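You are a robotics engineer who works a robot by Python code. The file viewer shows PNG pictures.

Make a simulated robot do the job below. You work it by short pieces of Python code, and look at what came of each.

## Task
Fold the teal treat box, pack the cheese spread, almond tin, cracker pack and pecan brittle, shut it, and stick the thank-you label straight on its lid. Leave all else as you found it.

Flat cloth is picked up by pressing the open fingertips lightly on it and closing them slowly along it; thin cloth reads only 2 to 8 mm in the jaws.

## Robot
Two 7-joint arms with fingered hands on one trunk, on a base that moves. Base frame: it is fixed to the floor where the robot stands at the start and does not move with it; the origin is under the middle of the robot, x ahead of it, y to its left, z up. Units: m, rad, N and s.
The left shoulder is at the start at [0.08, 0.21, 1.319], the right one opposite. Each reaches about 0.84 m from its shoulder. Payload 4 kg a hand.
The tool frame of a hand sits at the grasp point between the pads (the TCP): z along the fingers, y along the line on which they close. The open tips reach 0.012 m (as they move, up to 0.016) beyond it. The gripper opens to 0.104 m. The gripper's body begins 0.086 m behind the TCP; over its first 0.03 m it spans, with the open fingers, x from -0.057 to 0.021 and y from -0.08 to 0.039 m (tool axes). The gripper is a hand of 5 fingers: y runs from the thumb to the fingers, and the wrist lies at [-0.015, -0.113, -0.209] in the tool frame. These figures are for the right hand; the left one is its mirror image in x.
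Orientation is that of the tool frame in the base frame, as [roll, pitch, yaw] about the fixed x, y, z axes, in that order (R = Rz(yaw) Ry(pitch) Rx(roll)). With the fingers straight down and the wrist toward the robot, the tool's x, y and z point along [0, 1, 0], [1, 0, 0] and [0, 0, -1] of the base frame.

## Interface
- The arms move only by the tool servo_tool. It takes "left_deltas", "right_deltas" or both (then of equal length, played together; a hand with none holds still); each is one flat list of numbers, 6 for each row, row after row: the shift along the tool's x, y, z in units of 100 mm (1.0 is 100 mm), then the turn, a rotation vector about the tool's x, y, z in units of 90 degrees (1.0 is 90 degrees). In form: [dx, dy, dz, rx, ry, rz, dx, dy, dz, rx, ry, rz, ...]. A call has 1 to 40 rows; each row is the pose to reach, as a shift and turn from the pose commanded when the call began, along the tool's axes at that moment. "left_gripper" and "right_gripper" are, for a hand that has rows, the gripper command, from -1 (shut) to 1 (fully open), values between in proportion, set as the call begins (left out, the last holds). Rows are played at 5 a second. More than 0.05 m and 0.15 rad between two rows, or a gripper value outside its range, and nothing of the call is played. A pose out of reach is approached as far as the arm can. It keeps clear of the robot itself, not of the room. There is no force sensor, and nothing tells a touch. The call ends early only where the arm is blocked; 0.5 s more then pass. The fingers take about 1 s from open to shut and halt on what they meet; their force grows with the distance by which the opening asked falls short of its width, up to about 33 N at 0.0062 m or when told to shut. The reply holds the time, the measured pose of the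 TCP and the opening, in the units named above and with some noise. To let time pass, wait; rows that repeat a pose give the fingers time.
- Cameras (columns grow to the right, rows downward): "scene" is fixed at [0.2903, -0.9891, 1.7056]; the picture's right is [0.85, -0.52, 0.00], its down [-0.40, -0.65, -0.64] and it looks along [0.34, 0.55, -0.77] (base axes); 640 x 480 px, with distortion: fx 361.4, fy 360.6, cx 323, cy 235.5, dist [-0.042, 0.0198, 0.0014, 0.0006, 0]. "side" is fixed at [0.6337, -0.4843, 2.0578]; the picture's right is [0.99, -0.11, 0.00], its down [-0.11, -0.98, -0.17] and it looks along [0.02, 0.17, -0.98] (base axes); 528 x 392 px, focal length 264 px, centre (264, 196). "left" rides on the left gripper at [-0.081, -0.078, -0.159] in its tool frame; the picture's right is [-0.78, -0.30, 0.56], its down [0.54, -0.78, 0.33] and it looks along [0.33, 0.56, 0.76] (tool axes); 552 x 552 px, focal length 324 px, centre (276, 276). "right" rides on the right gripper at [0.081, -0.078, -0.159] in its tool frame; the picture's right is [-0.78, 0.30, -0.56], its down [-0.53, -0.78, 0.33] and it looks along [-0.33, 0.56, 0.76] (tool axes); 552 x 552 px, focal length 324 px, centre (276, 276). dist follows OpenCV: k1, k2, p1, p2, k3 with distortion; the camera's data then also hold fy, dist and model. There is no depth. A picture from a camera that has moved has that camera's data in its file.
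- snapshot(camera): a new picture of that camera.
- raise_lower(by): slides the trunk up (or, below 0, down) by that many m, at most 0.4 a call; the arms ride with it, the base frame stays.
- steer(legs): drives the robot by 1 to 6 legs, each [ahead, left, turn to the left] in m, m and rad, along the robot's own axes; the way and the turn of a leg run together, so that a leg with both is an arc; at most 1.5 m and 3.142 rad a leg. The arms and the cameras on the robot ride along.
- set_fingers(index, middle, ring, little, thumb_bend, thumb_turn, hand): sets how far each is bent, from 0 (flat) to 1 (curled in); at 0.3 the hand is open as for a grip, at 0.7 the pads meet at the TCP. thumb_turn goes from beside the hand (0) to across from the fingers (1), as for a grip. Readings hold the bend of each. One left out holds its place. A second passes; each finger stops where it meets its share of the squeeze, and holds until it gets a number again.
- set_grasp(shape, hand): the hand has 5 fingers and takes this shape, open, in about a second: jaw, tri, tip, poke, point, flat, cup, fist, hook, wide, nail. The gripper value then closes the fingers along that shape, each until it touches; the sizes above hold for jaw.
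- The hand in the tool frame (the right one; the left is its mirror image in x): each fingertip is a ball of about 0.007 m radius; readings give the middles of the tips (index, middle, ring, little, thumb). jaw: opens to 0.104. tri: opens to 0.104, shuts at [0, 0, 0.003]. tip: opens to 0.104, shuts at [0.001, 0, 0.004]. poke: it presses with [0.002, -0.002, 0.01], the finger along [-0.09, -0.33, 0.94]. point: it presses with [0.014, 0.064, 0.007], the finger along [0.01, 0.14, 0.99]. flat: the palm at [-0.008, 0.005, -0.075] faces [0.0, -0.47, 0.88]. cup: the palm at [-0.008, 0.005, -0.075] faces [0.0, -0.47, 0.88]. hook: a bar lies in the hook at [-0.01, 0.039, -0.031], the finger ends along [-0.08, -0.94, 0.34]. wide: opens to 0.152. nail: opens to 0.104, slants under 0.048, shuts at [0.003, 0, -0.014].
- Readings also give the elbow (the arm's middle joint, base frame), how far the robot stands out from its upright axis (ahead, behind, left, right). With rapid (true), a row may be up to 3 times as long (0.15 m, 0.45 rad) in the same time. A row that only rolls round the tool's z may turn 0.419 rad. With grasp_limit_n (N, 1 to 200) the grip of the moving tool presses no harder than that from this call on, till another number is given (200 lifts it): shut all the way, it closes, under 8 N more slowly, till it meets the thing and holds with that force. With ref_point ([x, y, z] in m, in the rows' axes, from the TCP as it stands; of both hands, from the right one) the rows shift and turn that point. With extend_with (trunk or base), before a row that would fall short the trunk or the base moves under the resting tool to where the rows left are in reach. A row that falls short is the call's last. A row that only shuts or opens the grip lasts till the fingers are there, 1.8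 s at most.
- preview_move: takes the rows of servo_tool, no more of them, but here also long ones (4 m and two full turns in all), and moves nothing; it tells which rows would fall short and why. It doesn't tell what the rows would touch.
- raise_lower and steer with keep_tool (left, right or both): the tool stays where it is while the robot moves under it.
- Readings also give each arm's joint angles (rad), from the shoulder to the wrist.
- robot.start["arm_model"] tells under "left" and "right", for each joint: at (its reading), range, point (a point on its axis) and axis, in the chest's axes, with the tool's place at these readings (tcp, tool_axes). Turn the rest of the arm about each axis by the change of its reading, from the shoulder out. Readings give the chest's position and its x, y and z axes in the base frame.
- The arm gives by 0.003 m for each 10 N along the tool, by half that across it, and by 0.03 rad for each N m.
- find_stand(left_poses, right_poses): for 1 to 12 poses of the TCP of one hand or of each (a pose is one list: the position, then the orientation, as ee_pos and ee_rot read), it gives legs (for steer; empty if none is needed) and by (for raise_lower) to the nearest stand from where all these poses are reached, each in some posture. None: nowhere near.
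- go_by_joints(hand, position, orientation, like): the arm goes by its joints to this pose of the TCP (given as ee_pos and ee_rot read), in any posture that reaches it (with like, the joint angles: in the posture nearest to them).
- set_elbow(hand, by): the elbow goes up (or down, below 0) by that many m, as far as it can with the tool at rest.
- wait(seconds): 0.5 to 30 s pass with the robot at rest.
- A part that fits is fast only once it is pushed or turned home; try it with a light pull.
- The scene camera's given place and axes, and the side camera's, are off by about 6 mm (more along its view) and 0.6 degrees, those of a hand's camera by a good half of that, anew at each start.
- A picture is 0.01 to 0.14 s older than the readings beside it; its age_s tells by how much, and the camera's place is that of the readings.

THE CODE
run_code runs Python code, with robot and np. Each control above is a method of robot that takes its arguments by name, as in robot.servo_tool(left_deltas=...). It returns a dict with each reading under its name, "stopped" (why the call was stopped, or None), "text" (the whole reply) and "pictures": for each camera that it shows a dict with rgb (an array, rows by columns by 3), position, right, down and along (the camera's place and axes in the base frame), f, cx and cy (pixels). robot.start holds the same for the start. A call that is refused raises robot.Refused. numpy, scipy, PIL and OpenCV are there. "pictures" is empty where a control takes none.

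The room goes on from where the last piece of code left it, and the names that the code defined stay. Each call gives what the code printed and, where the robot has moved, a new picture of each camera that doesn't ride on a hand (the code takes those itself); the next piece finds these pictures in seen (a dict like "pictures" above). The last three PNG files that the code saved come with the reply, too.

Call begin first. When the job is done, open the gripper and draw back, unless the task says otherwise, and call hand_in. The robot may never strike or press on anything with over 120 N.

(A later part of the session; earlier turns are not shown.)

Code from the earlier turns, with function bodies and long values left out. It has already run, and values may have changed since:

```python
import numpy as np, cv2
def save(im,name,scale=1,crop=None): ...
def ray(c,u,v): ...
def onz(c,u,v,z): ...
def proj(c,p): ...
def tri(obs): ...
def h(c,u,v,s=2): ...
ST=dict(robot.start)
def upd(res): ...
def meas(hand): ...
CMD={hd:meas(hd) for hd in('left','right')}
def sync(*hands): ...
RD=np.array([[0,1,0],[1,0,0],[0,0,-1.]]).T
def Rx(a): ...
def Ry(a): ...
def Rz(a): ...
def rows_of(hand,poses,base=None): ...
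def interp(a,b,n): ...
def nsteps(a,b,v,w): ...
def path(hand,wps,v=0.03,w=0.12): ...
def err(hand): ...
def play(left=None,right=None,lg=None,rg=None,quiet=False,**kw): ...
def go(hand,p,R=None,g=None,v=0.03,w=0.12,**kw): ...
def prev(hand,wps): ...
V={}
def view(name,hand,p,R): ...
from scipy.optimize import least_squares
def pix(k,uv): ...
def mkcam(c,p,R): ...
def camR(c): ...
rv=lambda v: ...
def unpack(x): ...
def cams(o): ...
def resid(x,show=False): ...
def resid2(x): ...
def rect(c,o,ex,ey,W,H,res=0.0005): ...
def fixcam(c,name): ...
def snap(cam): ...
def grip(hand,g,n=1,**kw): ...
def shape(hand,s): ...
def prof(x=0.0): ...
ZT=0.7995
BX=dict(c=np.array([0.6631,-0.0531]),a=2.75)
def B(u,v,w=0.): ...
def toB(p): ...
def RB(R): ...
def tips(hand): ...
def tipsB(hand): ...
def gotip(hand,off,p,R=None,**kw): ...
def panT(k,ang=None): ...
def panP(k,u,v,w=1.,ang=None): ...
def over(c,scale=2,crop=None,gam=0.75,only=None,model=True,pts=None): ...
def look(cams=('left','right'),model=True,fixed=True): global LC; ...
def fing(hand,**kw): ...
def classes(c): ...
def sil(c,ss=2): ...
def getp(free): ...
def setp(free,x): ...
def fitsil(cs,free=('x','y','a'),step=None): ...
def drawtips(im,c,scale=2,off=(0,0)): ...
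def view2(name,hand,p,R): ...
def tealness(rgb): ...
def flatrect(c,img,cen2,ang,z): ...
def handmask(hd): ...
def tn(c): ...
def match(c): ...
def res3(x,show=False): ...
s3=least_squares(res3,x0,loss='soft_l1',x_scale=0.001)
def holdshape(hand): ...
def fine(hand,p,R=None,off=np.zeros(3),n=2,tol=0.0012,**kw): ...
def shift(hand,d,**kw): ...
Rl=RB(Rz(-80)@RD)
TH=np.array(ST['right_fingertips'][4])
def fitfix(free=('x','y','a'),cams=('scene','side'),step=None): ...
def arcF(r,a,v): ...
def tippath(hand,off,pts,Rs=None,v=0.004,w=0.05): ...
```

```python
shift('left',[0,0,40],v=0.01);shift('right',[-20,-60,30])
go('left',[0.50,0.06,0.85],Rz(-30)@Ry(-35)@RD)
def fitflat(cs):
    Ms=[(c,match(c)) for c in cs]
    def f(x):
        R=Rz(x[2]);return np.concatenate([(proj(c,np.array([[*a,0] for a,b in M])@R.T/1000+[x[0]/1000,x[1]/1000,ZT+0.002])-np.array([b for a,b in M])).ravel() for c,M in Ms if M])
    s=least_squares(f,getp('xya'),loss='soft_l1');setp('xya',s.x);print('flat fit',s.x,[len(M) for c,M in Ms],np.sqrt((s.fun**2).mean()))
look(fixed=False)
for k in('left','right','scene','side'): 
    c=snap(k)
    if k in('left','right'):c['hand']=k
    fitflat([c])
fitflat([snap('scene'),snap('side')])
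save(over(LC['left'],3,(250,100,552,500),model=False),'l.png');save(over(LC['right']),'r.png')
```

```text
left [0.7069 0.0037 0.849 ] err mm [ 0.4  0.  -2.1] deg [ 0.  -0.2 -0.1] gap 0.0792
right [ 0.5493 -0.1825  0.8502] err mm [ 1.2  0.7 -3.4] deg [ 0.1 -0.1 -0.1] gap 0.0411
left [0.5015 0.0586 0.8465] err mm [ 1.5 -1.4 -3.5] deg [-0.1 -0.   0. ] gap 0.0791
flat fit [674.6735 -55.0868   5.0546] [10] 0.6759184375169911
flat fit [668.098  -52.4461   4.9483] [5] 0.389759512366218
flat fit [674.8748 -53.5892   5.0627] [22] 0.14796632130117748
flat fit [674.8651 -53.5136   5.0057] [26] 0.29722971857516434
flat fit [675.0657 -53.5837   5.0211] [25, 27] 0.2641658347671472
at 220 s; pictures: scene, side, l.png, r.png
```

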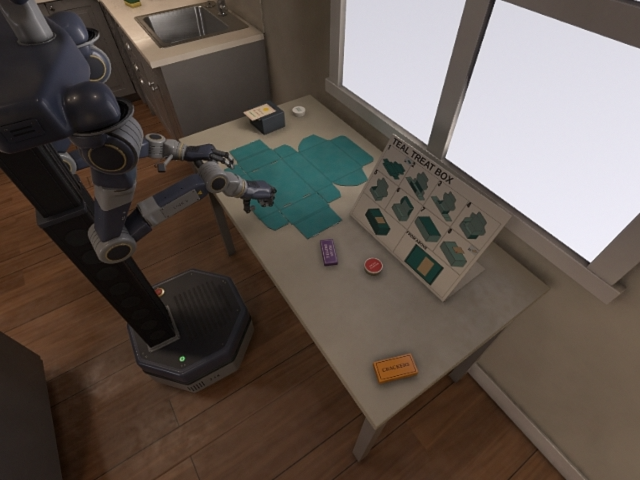

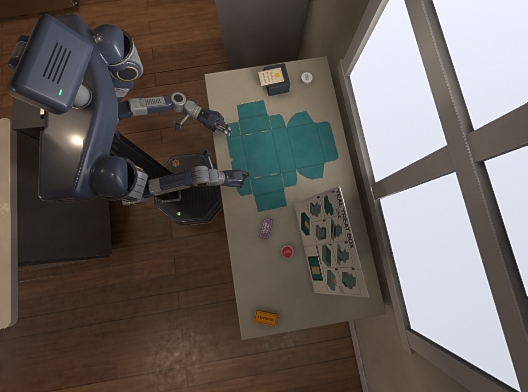

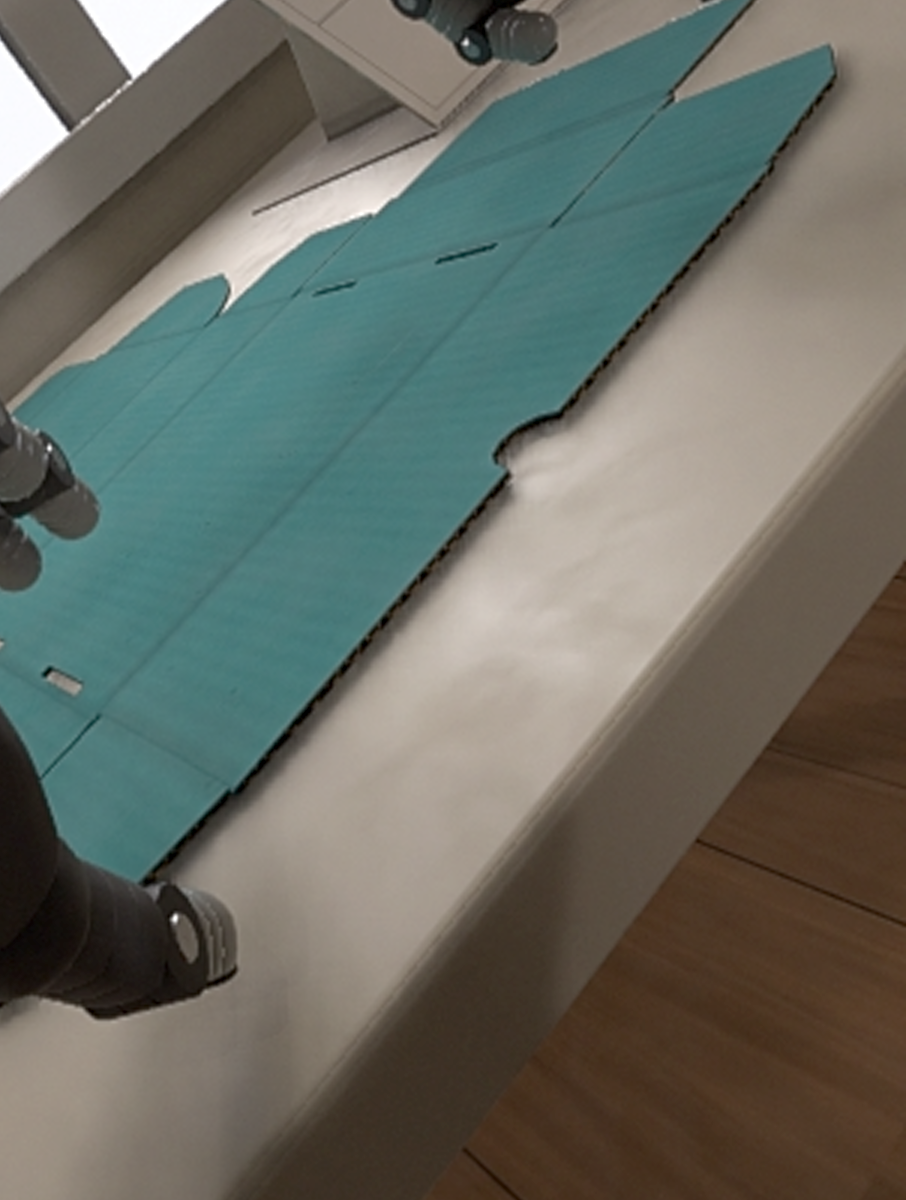

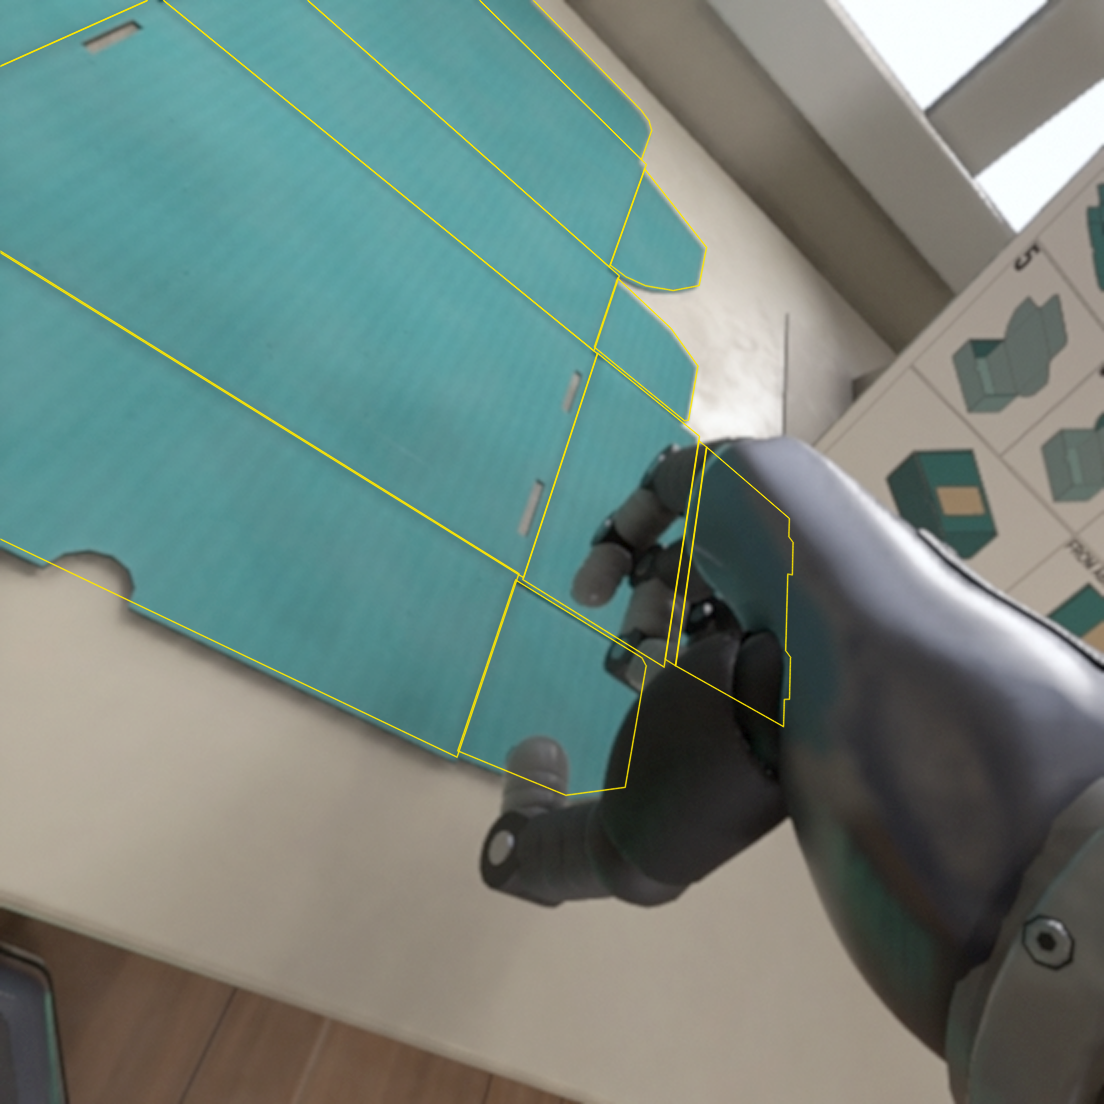

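```python
go('left',B(20,60,80),RB(Rz(-70)@RD))
shape('left','poke');PK=np.array(ST['left_fingertips'][0]);print(ST['left_fingertips'])
print(fine('left',B(50,10,18),off=PK))
for i in range(6):
    shift('left',[0,0,-2],v=0.003,quiet=True);print(tipsB('left')[0],np.round(err('left')[0]*1000,1),ST['left_fingertips'][0])
for i in range(3):
    upd(robot.wait(seconds=0.7));print(tipsB('left')[0],ST['left_fingertips'][0])
fitflat([snap('scene'),snap('side')])
gotip('right',TH,B(-172,-55,40),RB(Ry(-2)@RD))
print(fine('right',B(-170,-55,14),off=TH))
for i in range(5):
    shift('right',[0,0,-2],v=0.003,quiet=True);print(tipsB('right')[[0,4]].tolist(),np.round(err('right')[0]*1000,1))
```

```text
left [0.6884 0.0082 0.8766] err mm [-1.3  0.3 -2.9] deg [ 0.1 -0.  -0.2] gap 0.0791
[[-0.0019, 0.0026, 0.0045], [0.009, -0.0034, -0.042], [0.0253, -0.0077, -0.0489], [0.0379, -0.0088, -0.0556], [-0.0107, 0.0014, -0.0388]]
[50.2426 10.774  17.6966]
[48.1 13.2 15.2] [-0.1 -0.1 -2.4] [-0.0024, -0.0011, 0.0029]
[49.5 13.3 15.8] [1.3 0.1 0.2] [-0.0024, -0.0011, 0.0029]
[48.9 13.2 12.8] [ 0.6 -0.  -0.8] [-0.0024, -0.0011, 0.0029]
[48.3 13.5 11.7] [-0.   0.2  0.1] [-0.0024, -0.0011, 0.0029]
[48.5 13.3 11.5] [ 0.2 -0.   1.9] [-0.0024, -0.0011, 0.0029]
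[47.1 13.6 11.8] [ 0.5 -0.3  3.6] [-0.0037, -0.0023, 0.0023]
[47.4 12.  11.8] [-0.0037, -0.0023, 0.0023]
[47.  12.5 11.7] [-0.0037, -0.0023, 0.0023]
[49.7 11.  12.7] [-0.0017, -0.0002, 0.0018]
flat fit [675.0659 -53.5499   5.0408] [23, 22] 0.2347313662724472
right [ 0.5399 -0.1194  0.8251] err mm [ 1.6  2.4 -0.9] deg [ 0.2 -0.1  0.1] gap 0.0411
[-171.8738  -55.3922   15.6213]
[[-115.3, -55.7, 12.5], [-172.2, -56.5, 11.9]] [ 0.8  1.1 -2.3]
[[-116.0, -55.8, 12.4], [-172.9, -56.5, 11.7]] [ 0.1  1.  -0.4]
[[-115.0, -55.6, 11.0], [-171.9, -56.4, 10.3]] [1.1 1.2 0.2]
[[-114.6, -55.4, 12.1], [-172.0, -56.0, 8.6]] [1.  1.6 0.6]
[[-114.3, -54.5, 12.2], [-171.8, -56.1, 8.4]] [1.3 1.5 2.5]
at 236 s; pictures: scene, side
```

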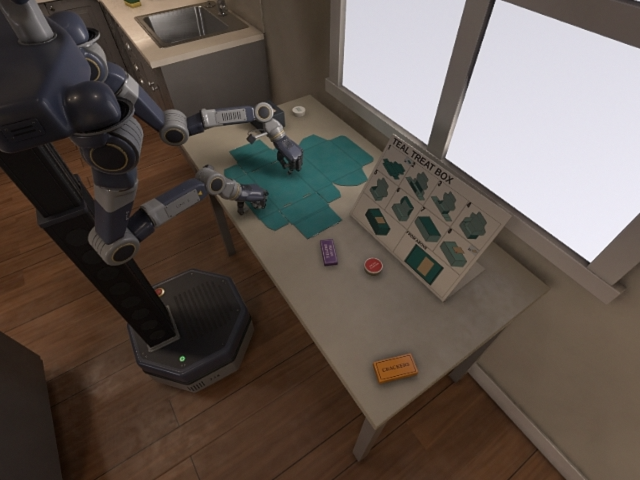

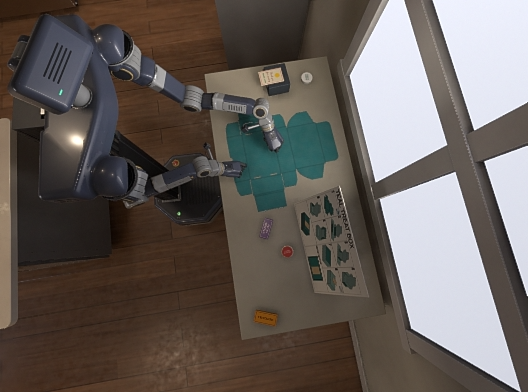

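```python
shift('right',[0,0,8],quiet=True)
print(fine('right',B(-168,-55,14),RB(Ry(-7)@RD),off=TH))
shift('right',[0,0,-7],v=0.003);print(tipsB('right')[[0,4]].tolist())
for i in range(4):
    shift('right',[3,0,0],v=0.002,quiet=True);print(tipsB('right')[[0,4]].tolist(),np.round(err('right')[0]*1000,1))
fitflat([snap('scene'),snap('side')])
look(fixed=False)
```

```text
[-168.7694  -54.1554   14.6738]
right [ 0.5412 -0.12    0.7954] err mm [-0.4  1.9 -1.8] deg [0.3 0.1 0.1] gap 0.0415
[[-113.4, -53.6, 13.3], [-169.8, -54.0, 6.7]]
[[-109.7, -52.7, 14.1], [-165.5, -51.8, 7.9]] [ 0.2  2.7 -1. ]
[[-108.9, -52.4, 14.4], [-164.6, -51.5, 8.2]] [-2.   2.9 -0.7]
[[-103.2, -53.9, 14.4], [-159.3, -54.1, 9.0]] [ 0.8  1.6 -0.7]
[[-102.8, -53.9, 13.8], [-159.7, -54.2, 7.2]] [-1.7  1.3 -1.3]
flat fit [676.866  -54.6145   5.2261] [23, 21] 0.1592039392739431
at 243 s; pictures: scene, side, l.png, r.png
```

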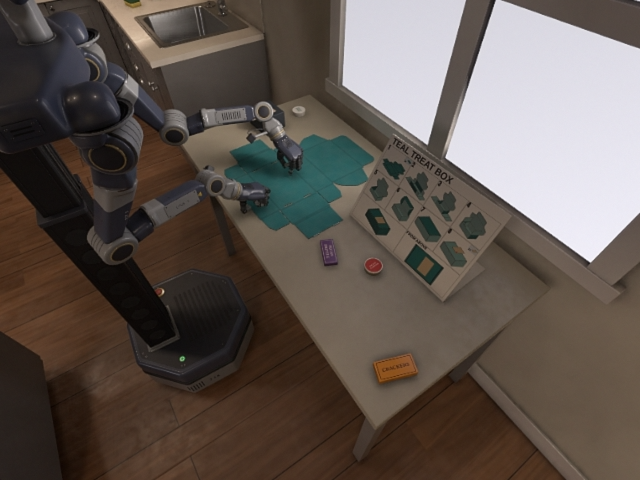

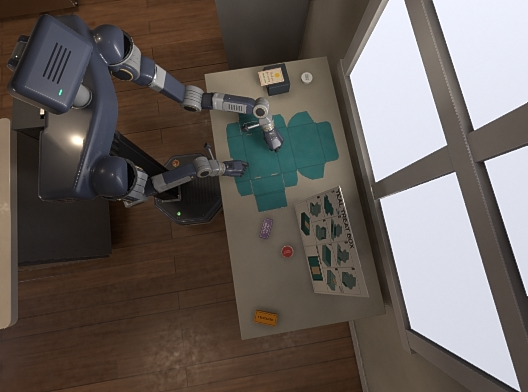

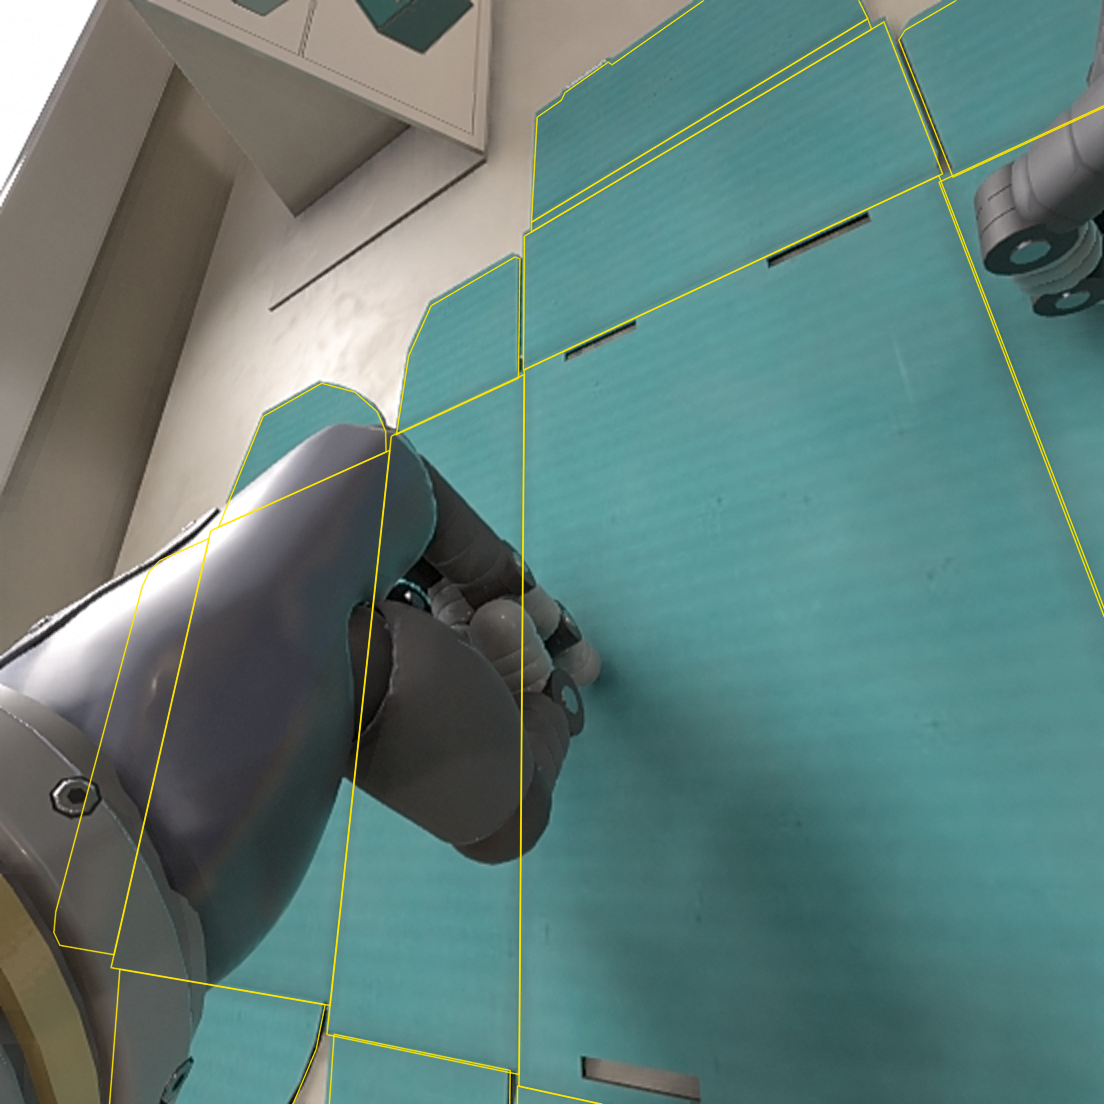

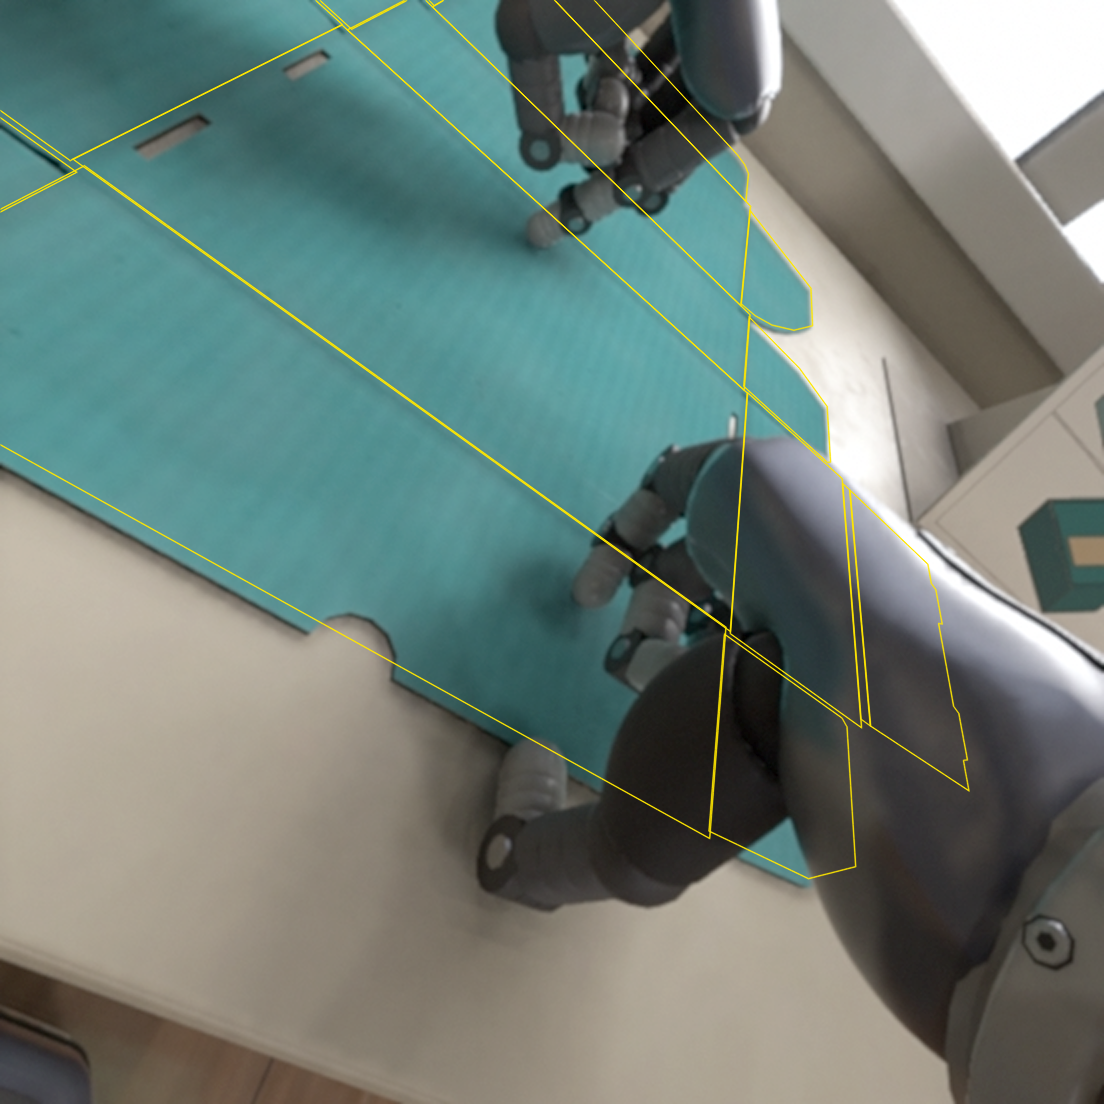

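```python
p0=CMD['right'][0].copy();Rb=Rz(BX['a'])
wps=[(p0+Rb@np.array([77.5*(1-np.cos(np.radians(t)))+min(1.5,t/4),0,77.5*np.sin(np.radians(t))+1.5])/1000,None) for t in (3,6,10,15,20,25,30,35)]
play(right=path('right',wps,0.003));print(tipsB('right')[[0,4]].tolist())
look()
```

```text
right [ 0.57   -0.1174  0.8414] err mm [ 1.   2.  -1.8] deg [0.2 0.2 0.1] gap 0.0411
[[-86.3, -52.0, 59.3], [-141.5, -52.0, 52.9]]
at 248 s; pictures: scene, side, l.png, r.png, s.png
```

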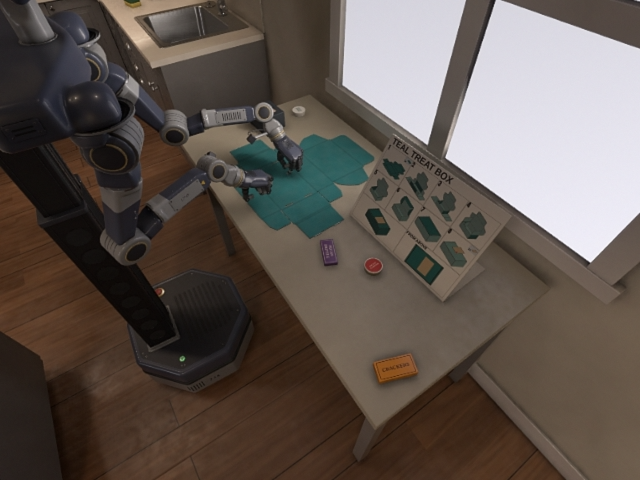

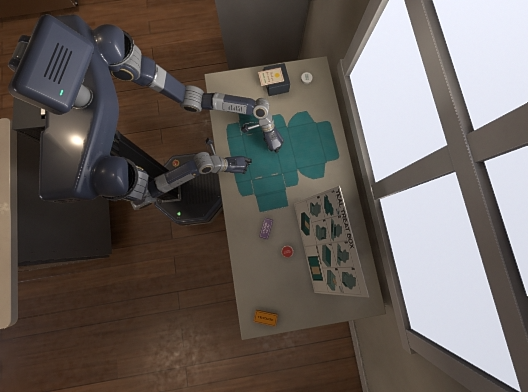

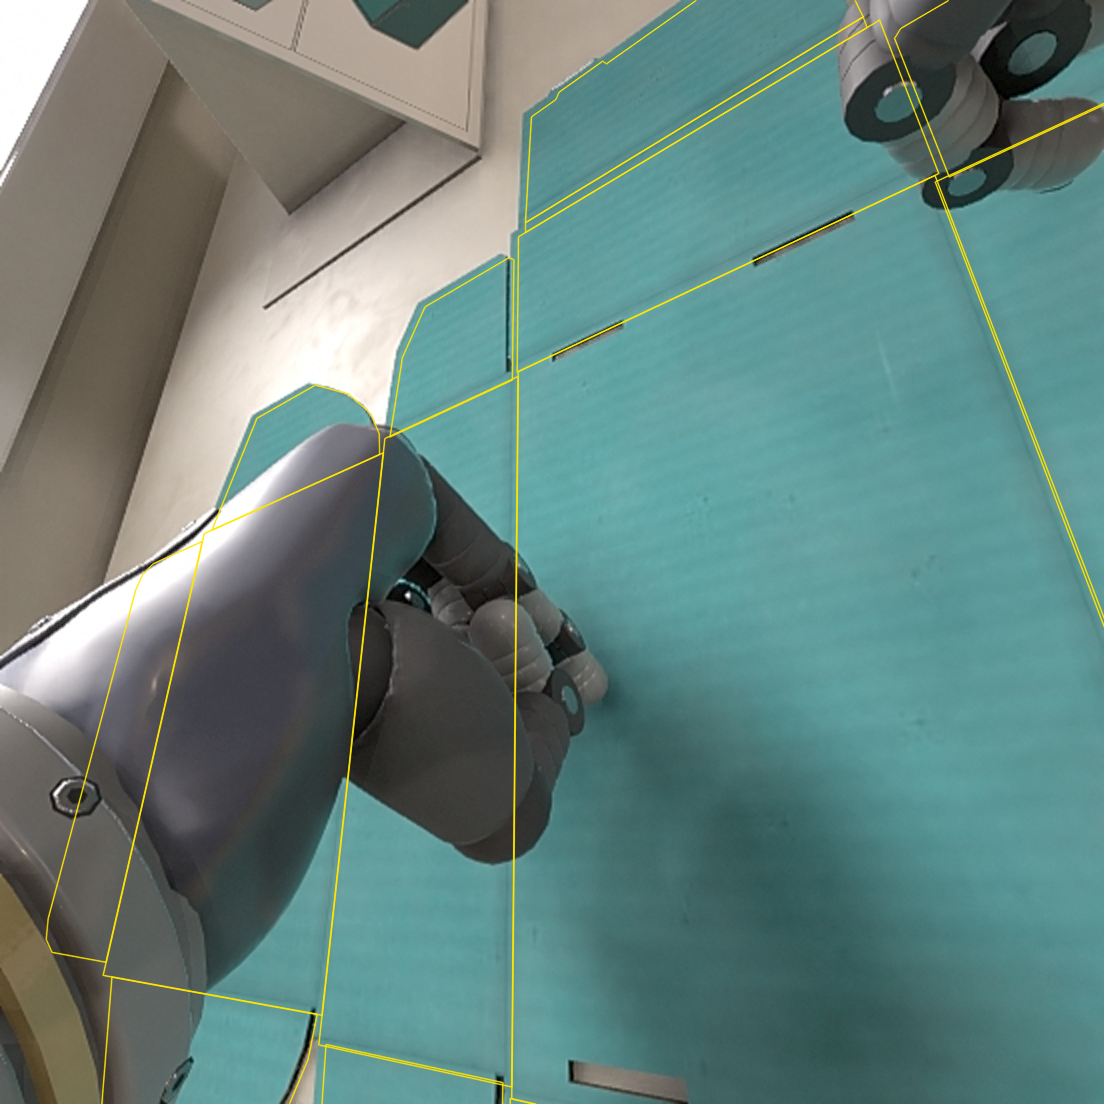

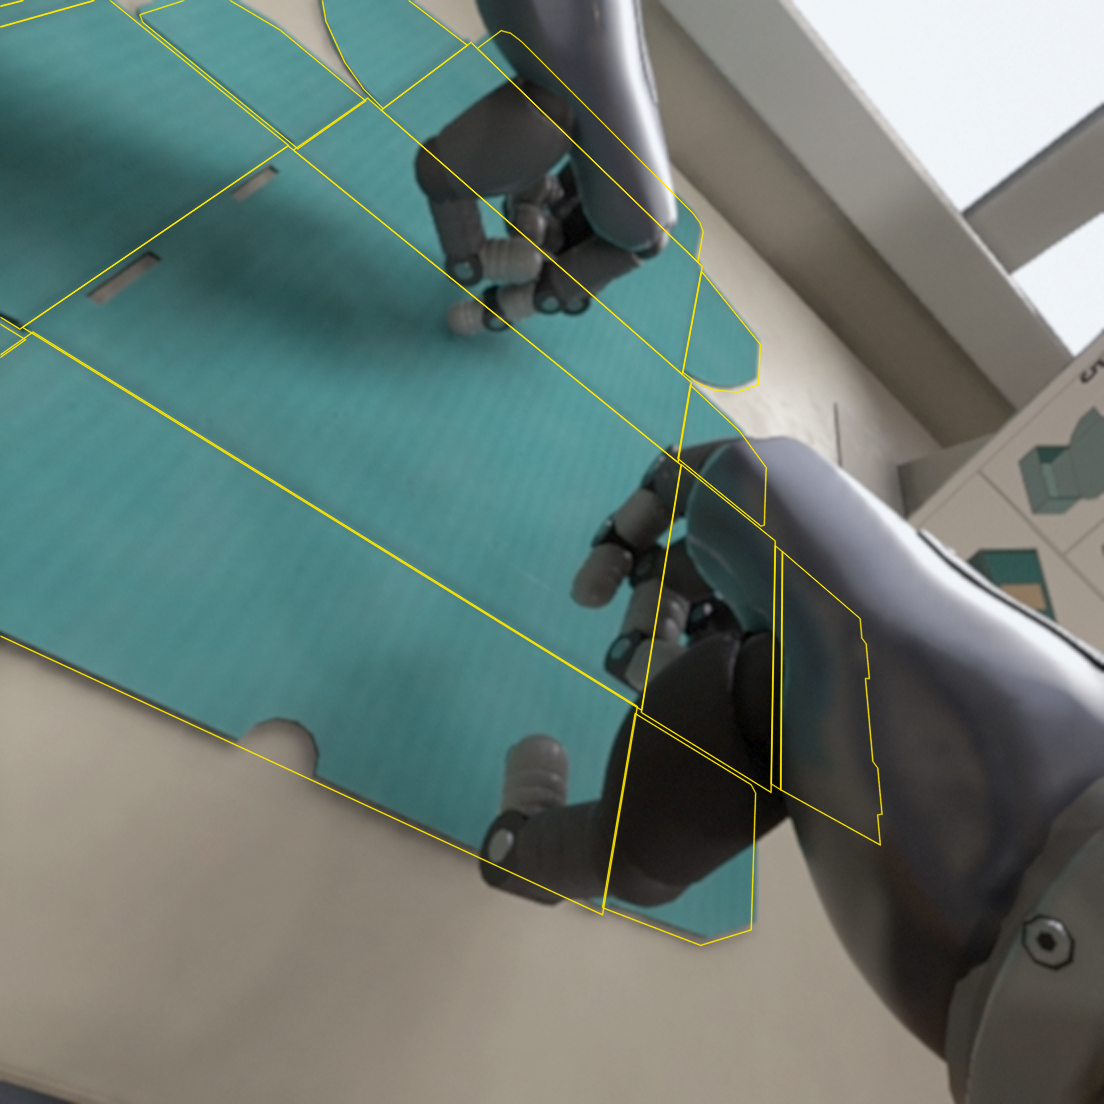

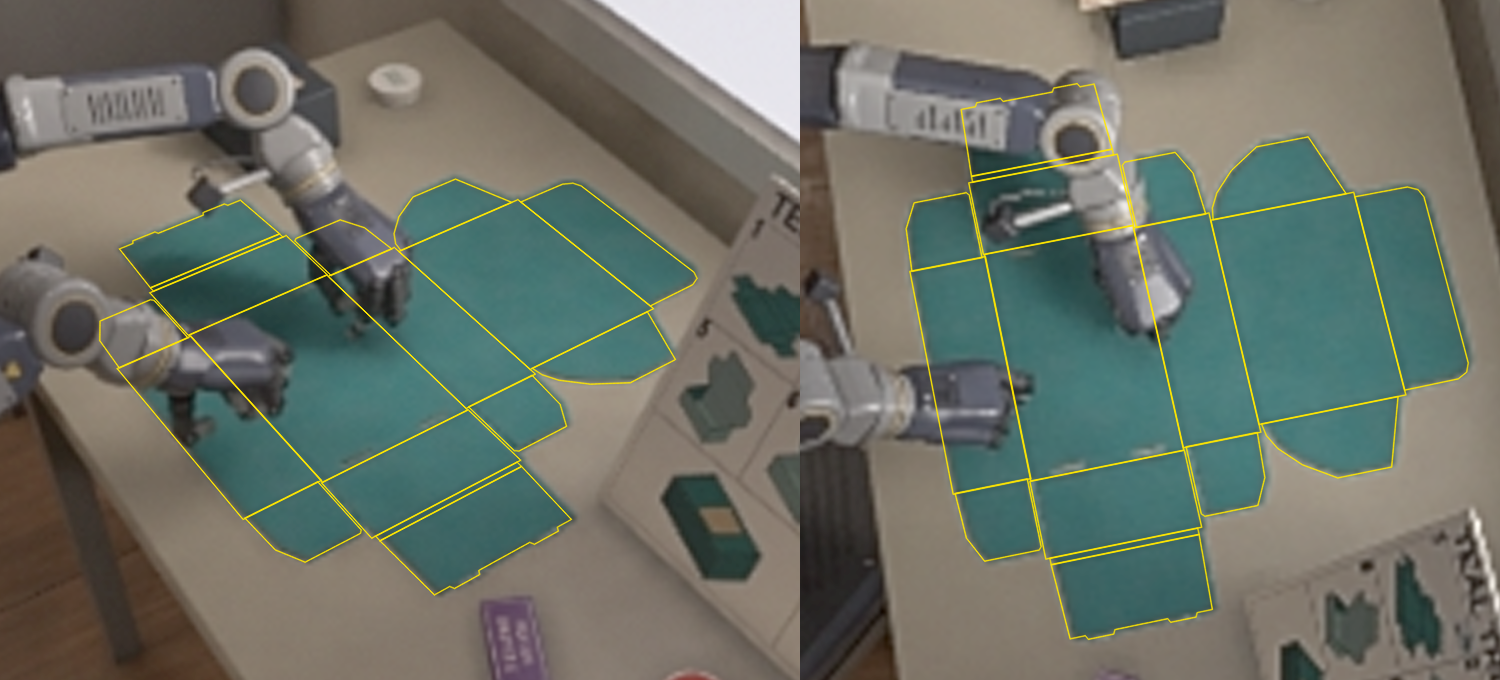

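```python
cD=fixcam(V['D'],'left');cE=fixcam(V['E'],'left');cI=fixcam(V['I'],'right')
def pk(c,u,v,z=ZT,s=2): return onz(c,(u+.5)/s,(v+.5)/s,z)
print([pk(cD,*q) for q in[(466,985),(800,915),(1100,850),(447,830),(394,339)]])
print([pk(cE,*q) for q in[(740,1085),(1100,705)]])
sc=snap('scene');sd=snap('side')
print([pk(sd,*q,s=1) for q in[(204.5,74),(242,339),(384,314),(326,57)]])
shape('right','poke');PKR=np.array(ST['right_fingertips'][0]);print(PKR,ST['left_fingertips'][0])
fitflat([sc,sd])
```

```text
[array([0.4262, 0.4125, 0.7995]), array([0.4373, 0.1776, 0.7995]), array([0.4447, 0.0383, 0.7995]), array([0.526 , 0.4196, 0.7995]), array([1.0782, 0.4478, 0.7995])]
[array([0.4551, 0.031 , 0.7995]), array([ 0.46  , -0.2189,  0.7995])]
[array([0.4299, 0.4151, 0.7995]), array([ 0.4969, -0.8972,  0.7995]), array([ 1.1435, -0.8665,  0.7995]), array([1.0823, 0.4425, 0.7995])]
[0.0027 0.0028 0.0041] [-0.0032, -0.008, -0.0002]
flat fit [679.4137 -55.1895   5.6855] [20, 21] 0.16395592004611947
at 249 s; pictures: scene, side
```

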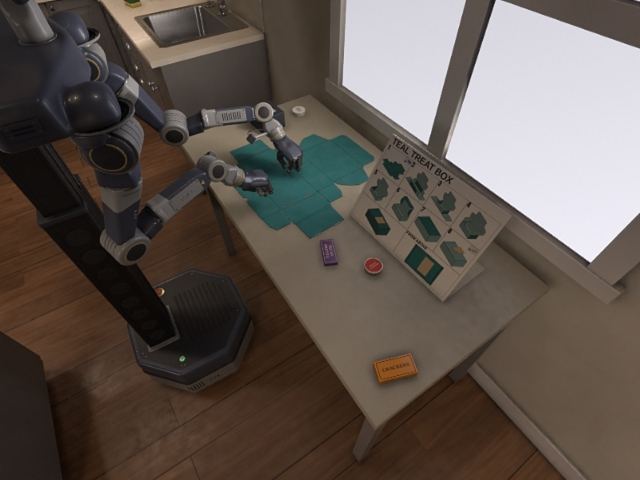

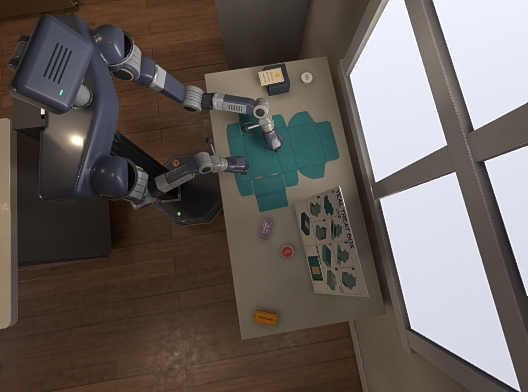

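```python
shift('left',[0,0,30],v=0.01,quiet=True);shift('right',[0,0,20],quiet=True)
PK={'left':np.array([-0.002,0.001,0.004]),'right':np.array([0.002,0.001,0.004])}
def both(wl,wr,v=0.03,w=0.12,**kw):
    "waypoint lists of equal length, played in step"
    cl,cr=CMD['left'],CMD['right'];A=[];Bq=[]
    for a,b in zip(wl,wr):
        a=(np.array(a[0],float),cl[1] if a[1] is None else a[1]);b=(np.array(b[0],float),cr[1] if b[1] is None else b[1])
        n=max(nsteps(cl,a,v,w),nsteps(cr,b,v,w));A+=interp(cl,a,n);Bq+=interp(cr,b,n);cl,cr=a,b
    return play(left=A,right=Bq,**kw)
def tp(off,p,R): return (np.array(p)-R@off,R)
Rl=RB(Rz(-45)@RD);Rr=RB(Rz(45)@RD)
both([tp(PK['left'],B(20,88,40),Rl),tp(PK['left'],B(20,88,18),Rl)],[tp(PK['right'],B(20,-88,40),Rr),tp(PK['right'],B(20,-88,18),Rr)])
print(tipsB('left')[0],tipsB('right')[0])
both([tp(PK['left'],B(20,88,8.5),Rl)],[tp(PK['right'],B(20,-88,8.5),Rr)],v=0.004)
print(tipsB('left')[0],tipsB('right')[0])
BX['c']=np.array([0.561,-0.060]);BX['a']=3.0
both([tp(PK['left'],B(20,88,8.5),Rl)],[tp(PK['right'],B(20,-88,8.5),Rr)],v=0.008)
print(tipsB('left')[0],tipsB('right')[0])
fitfix();fitflat([snap('scene'),snap('side')])
look(cams=())
```

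```text
left [0.6927 0.0383 0.821 ] err mm [ 1.6  1.8 -0.5] deg [ 0.2 -0.3 -0.2] gap 0.0
right [ 0.7095 -0.1423  0.821 ] err mm [ 0.6  0.5 -0.5] deg [ 0.4 -0.1 -0. ] gap 0.0002
[20.1 89.5 18.1] [ 19.5 -86.7  18.4]
left [0.6917 0.0361 0.8128] err mm [ 0.6 -0.4  0.8] deg [-0.  -0.4 -0. ] gap 0.0
right [ 0.7106 -0.1425  0.8145] err mm [1.7 0.3 2.5] deg [ 0.5 -0.1 -0.1] gap 0.0002
[17.9 88.1 11.4] [ 20.  -88.   12.7]
left [0.5775 0.03   0.8157] err mm [ 0.6 -1.1  3.7] deg [-0.1 -0.8 -0. ] gap 0.0
right [ 0.5853 -0.1477  0.8135] err mm [-1.2  1.2  1.5] deg [ 0.3 -0.3 -0. ] gap 0.0002
[22.1 85.6 12.1] [ 18.5 -86.8  11.2]
fit {'x': 669.7, 'y': -51.7, 'a': 7.2}
flat fit [669.0499 -53.2042   7.3562] [24, 23] 0.1997488462877715
at 258 s; pictures: scene, side, s.png
```

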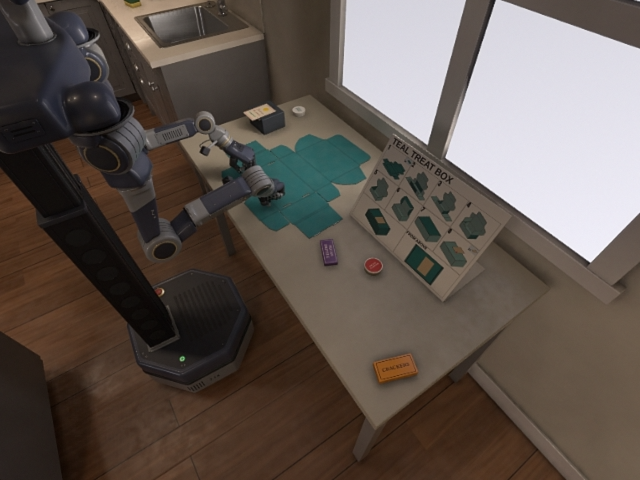

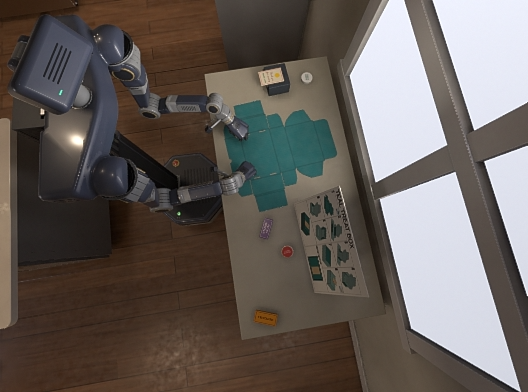

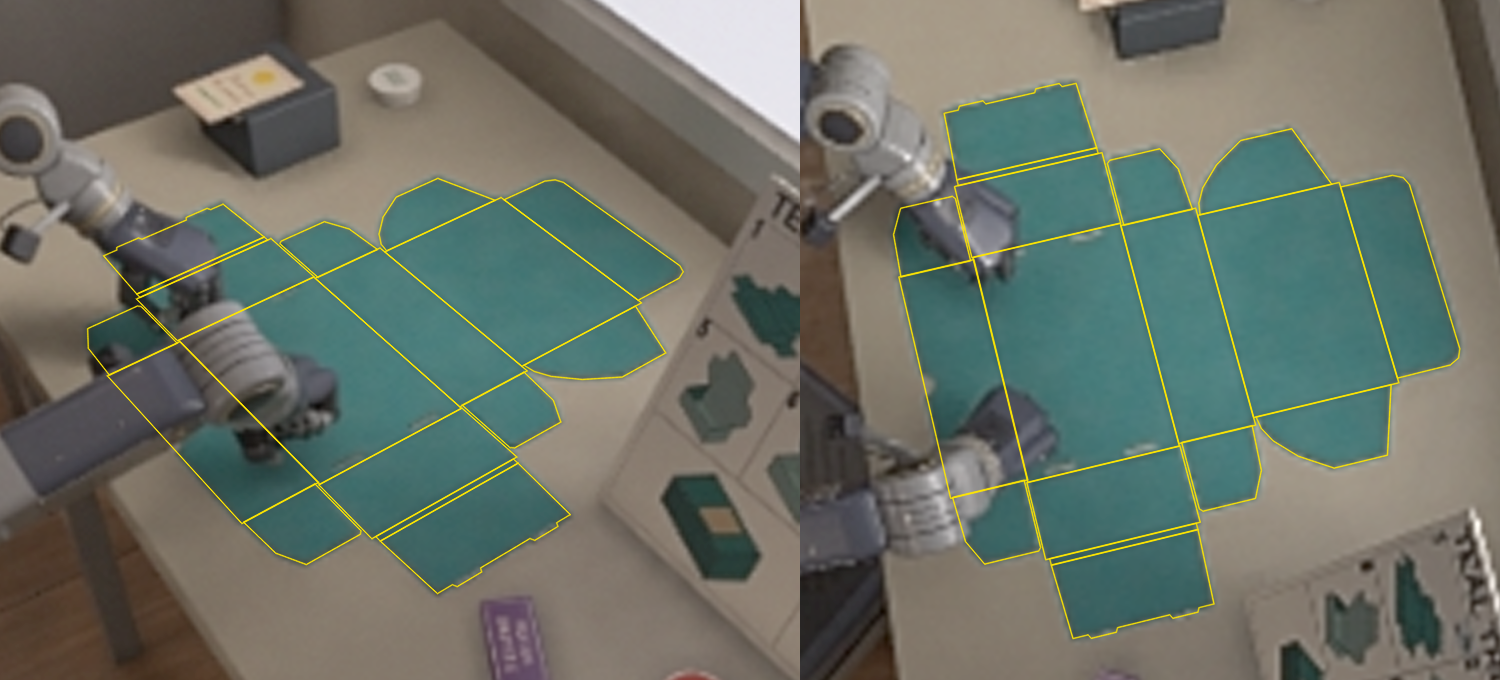

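```python
both([(CMD['left'][0]+[0,0,0.04],None)],[(CMD['right'][0]+[0,0,0.04],None)],quiet=True)
shape('left','point');shape('right','point')
PTt={h_:np.array(ST[h_+'_fingertips'][0]) for h_ in('left','right')};print(PTt)
Rl=RB(Rz(-30)@Ry(-12)@RD);Rr=RB(Rz(30)@Ry(-12)@RD)
both([tp(PTt['left'],B(30,88,45),Rl),tp(PTt['left'],B(30,88,18),Rl)],[tp(PTt['right'],B(30,-88,45),Rr),tp(PTt['right'],B(30,-88,18),Rr)])
print(tipsB('left')[0],tipsB('right')[0])
both([tp(PTt['left'],B(30,88,7),Rl)],[tp(PTt['right'],B(30,-88,7),Rr)],v=0.004)
print(tipsB('left')[0],tipsB('right')[0])
BX['c']=np.array([0.561,-0.060]);BX['a']=3.0
both([tp(PTt['left'],B(30,88,7),Rl)],[tp(PTt['right'],B(30,-88,7),Rr)],v=0.008)
print(tipsB('left')[0],tipsB('right')[0])
fitfix(step=[20,5,2]);fitflat([snap('scene'),snap('side')])
look(cams=())
```

```text
{'left': array([-0.0128,  0.0585,  0.0028]), 'right': array([ 0.0132,  0.0645, -0.0005])}
left [0.6391 0.0729 0.8067] err mm [-0.   0.9 -1.4] deg [-0.1 -0.3  0.1] gap 0.0
right [ 0.6679 -0.1838  0.8039] err mm [-0.1  1.5  0.3] deg [0.1 0.1 0.2] gap 0.0002
[30.1 89.  17. ] [ 28.4 -85.5  17.6]
left [0.6379 0.0712 0.7967] err mm [-1.2 -0.8 -0.4] deg [-0.2 -0.7  0.1] gap 0.0
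right [ 0.6677 -0.1833  0.7939] err mm [-0.3  2.   1.3] deg [ 0.2 -0.3  0.2] gap 0.0002
[29.8 86.3  8.9] [ 28.1 -85.    8. ]
left [0.5366 0.0626 0.797 ] err mm [-1.3 -0.9 -0.1] deg [-0.1 -0.5  0.1] gap 0.0
right [ 0.5565 -0.1931  0.7929] err mm [3.  1.9 0.3] deg [ 0.4 -0.6  0. ] gap 0.0002
[31.4 84.9 11. ] [ 31.3 -86.4   8.3]
fit {'x': 657.7, 'y': -51.9, 'a': 6.4}
flat fit [657.5874 -53.2165   6.5252] [21, 24] 0.21731913810638112
at 269 s; pictures: scene, side, s.png
```

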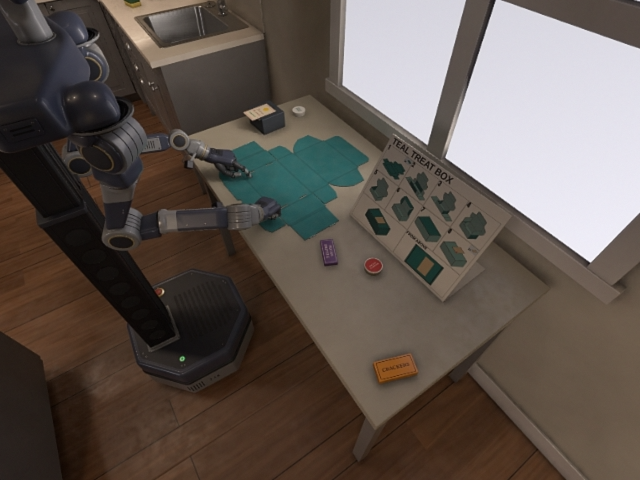

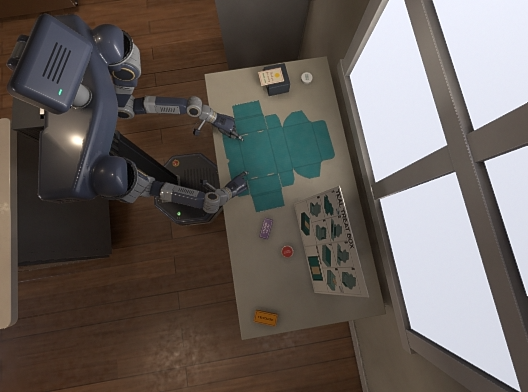

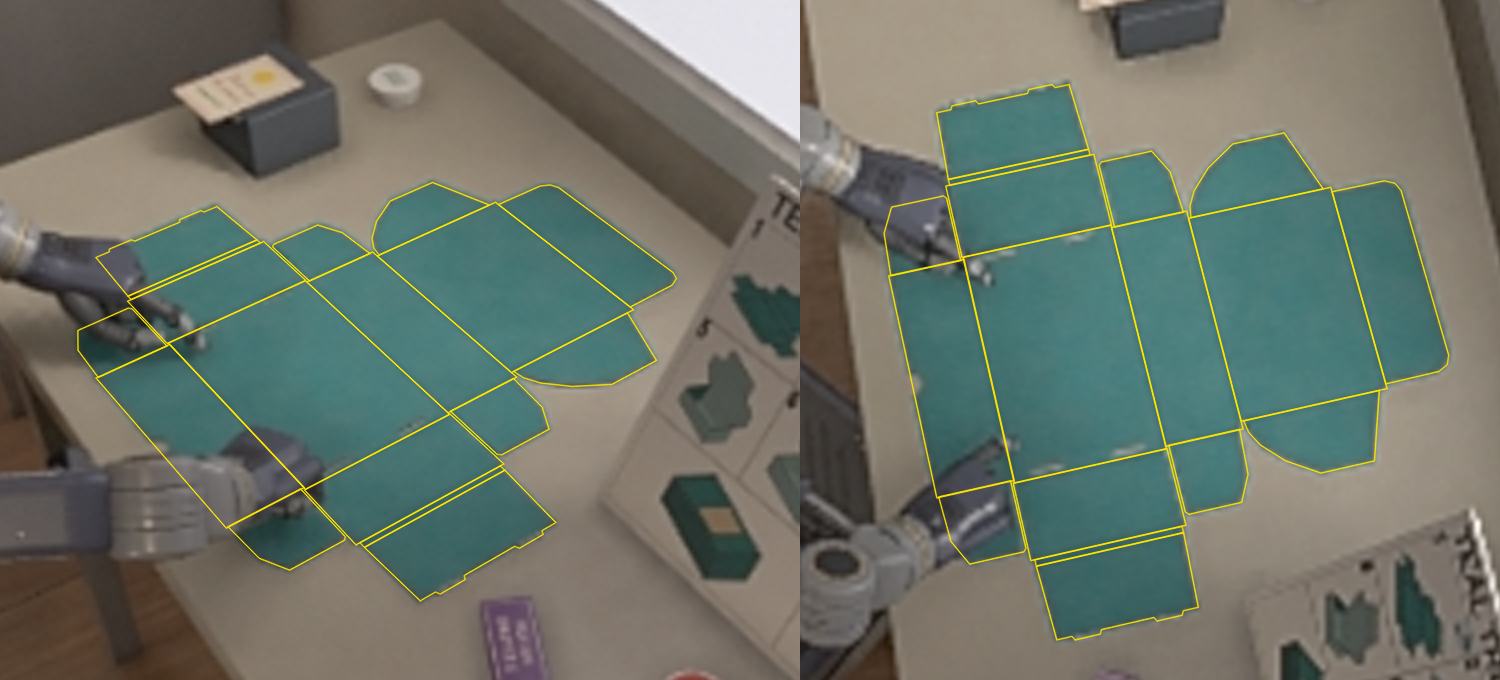

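```python
both([(CMD['left'][0]+[0,0,0.03],None)],[(CMD['right'][0]+[0,0,0.03],None)],quiet=True)
Rl=RB(Rz(-30)@Ry(-5)@RD);Rr=RB(Rz(30)@Ry(-5)@RD)
both([tp(PTt['left'],B(40,88,18),Rl)],[tp(PTt['right'],B(40,-88,18),Rr)],quiet=True)
for w in (8,5,2):
    both([tp(PTt['left'],B(40,88,w),Rl)],[tp(PTt['right'],B(40,-88,w),Rr)],v=0.004)
    print(tipsB('left')[0],tipsB('right')[0],ST['left_fingertips'][0],ST['right_fingertips'][0])
both([tp(PTt['left'],B(10,88,2),Rl)],[tp(PTt['right'],B(5,-88,2),Rr)],v=0.004)
print(tipsB('left')[0],tipsB('right')[0],ST['left_fingertips'][0],ST['right_fingertips'][0])
fitfix(step=[20,5,2]);fitflat([snap('scene'),snap('side')])
```

```text
left [0.6393 0.073  0.8026] err mm [ 0.6 -0.8 -2.6] deg [-0.  -0.4  0.1] gap 0.0
right [ 0.6645 -0.1831  0.8021] err mm [0.9 1.8 0.7] deg [ 0.2 -0.4  0.3] gap 0.0
[43.5 84.4  8.9] [ 39.2 -86.3   8.1] [-0.0137, 0.0628, 0.0] [0.0138, 0.0629, 0.0005]
left [0.6384 0.073  0.8016] err mm [-0.3 -0.8 -0.6] deg [-0.2 -0.6  0.1] gap 0.0
right [ 0.6651 -0.1837  0.8014] err mm [1.5 1.2 3. ] deg [ 0.8 -0.9  0.1] gap 0.0
[43.6 83.2  8.6] [ 39.9 -87.2   8.2] [-0.0143, 0.0643, -0.0002] [0.0138, 0.0629, 0.0005]
left [0.6387 0.0711 0.7996] err mm [-0.  -2.7  0.4] deg [-0.2 -1.   0.1] gap 0.0961
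right [ 0.6646 -0.1843  0.7993] err mm [1.  0.6 3.9] deg [ 0.8 -1.1  0.2] gap 0.0961
[42.9 81.5  7.8] [ 39.3 -87.2   7.9] [-0.0146, 0.0637, -0.0011] [0.0141, 0.0634, -0.001]
left [0.6104 0.0707 0.8016] err mm [1.5 0.3 2.4] deg [-0.5 -1.1  0.2] gap 0.0961
right [ 0.6335 -0.1868  0.7992] err mm [4.7 2.1 3.8] deg [ 1.2 -1.4 -0.5] gap 0.0
[13.5 85.8  8.4] [  8.6 -86.6   8.6] [-0.0141, 0.0617, 0.0004] [0.0143, 0.0635, -0.0014]
fit {'x': 651.6, 'y': -51.9, 'a': 6.0}
flat fit [651.3524 -53.309    6.117 ] [22, 20] 0.20154525430712142
at 276 s; pictures: scene, side
```

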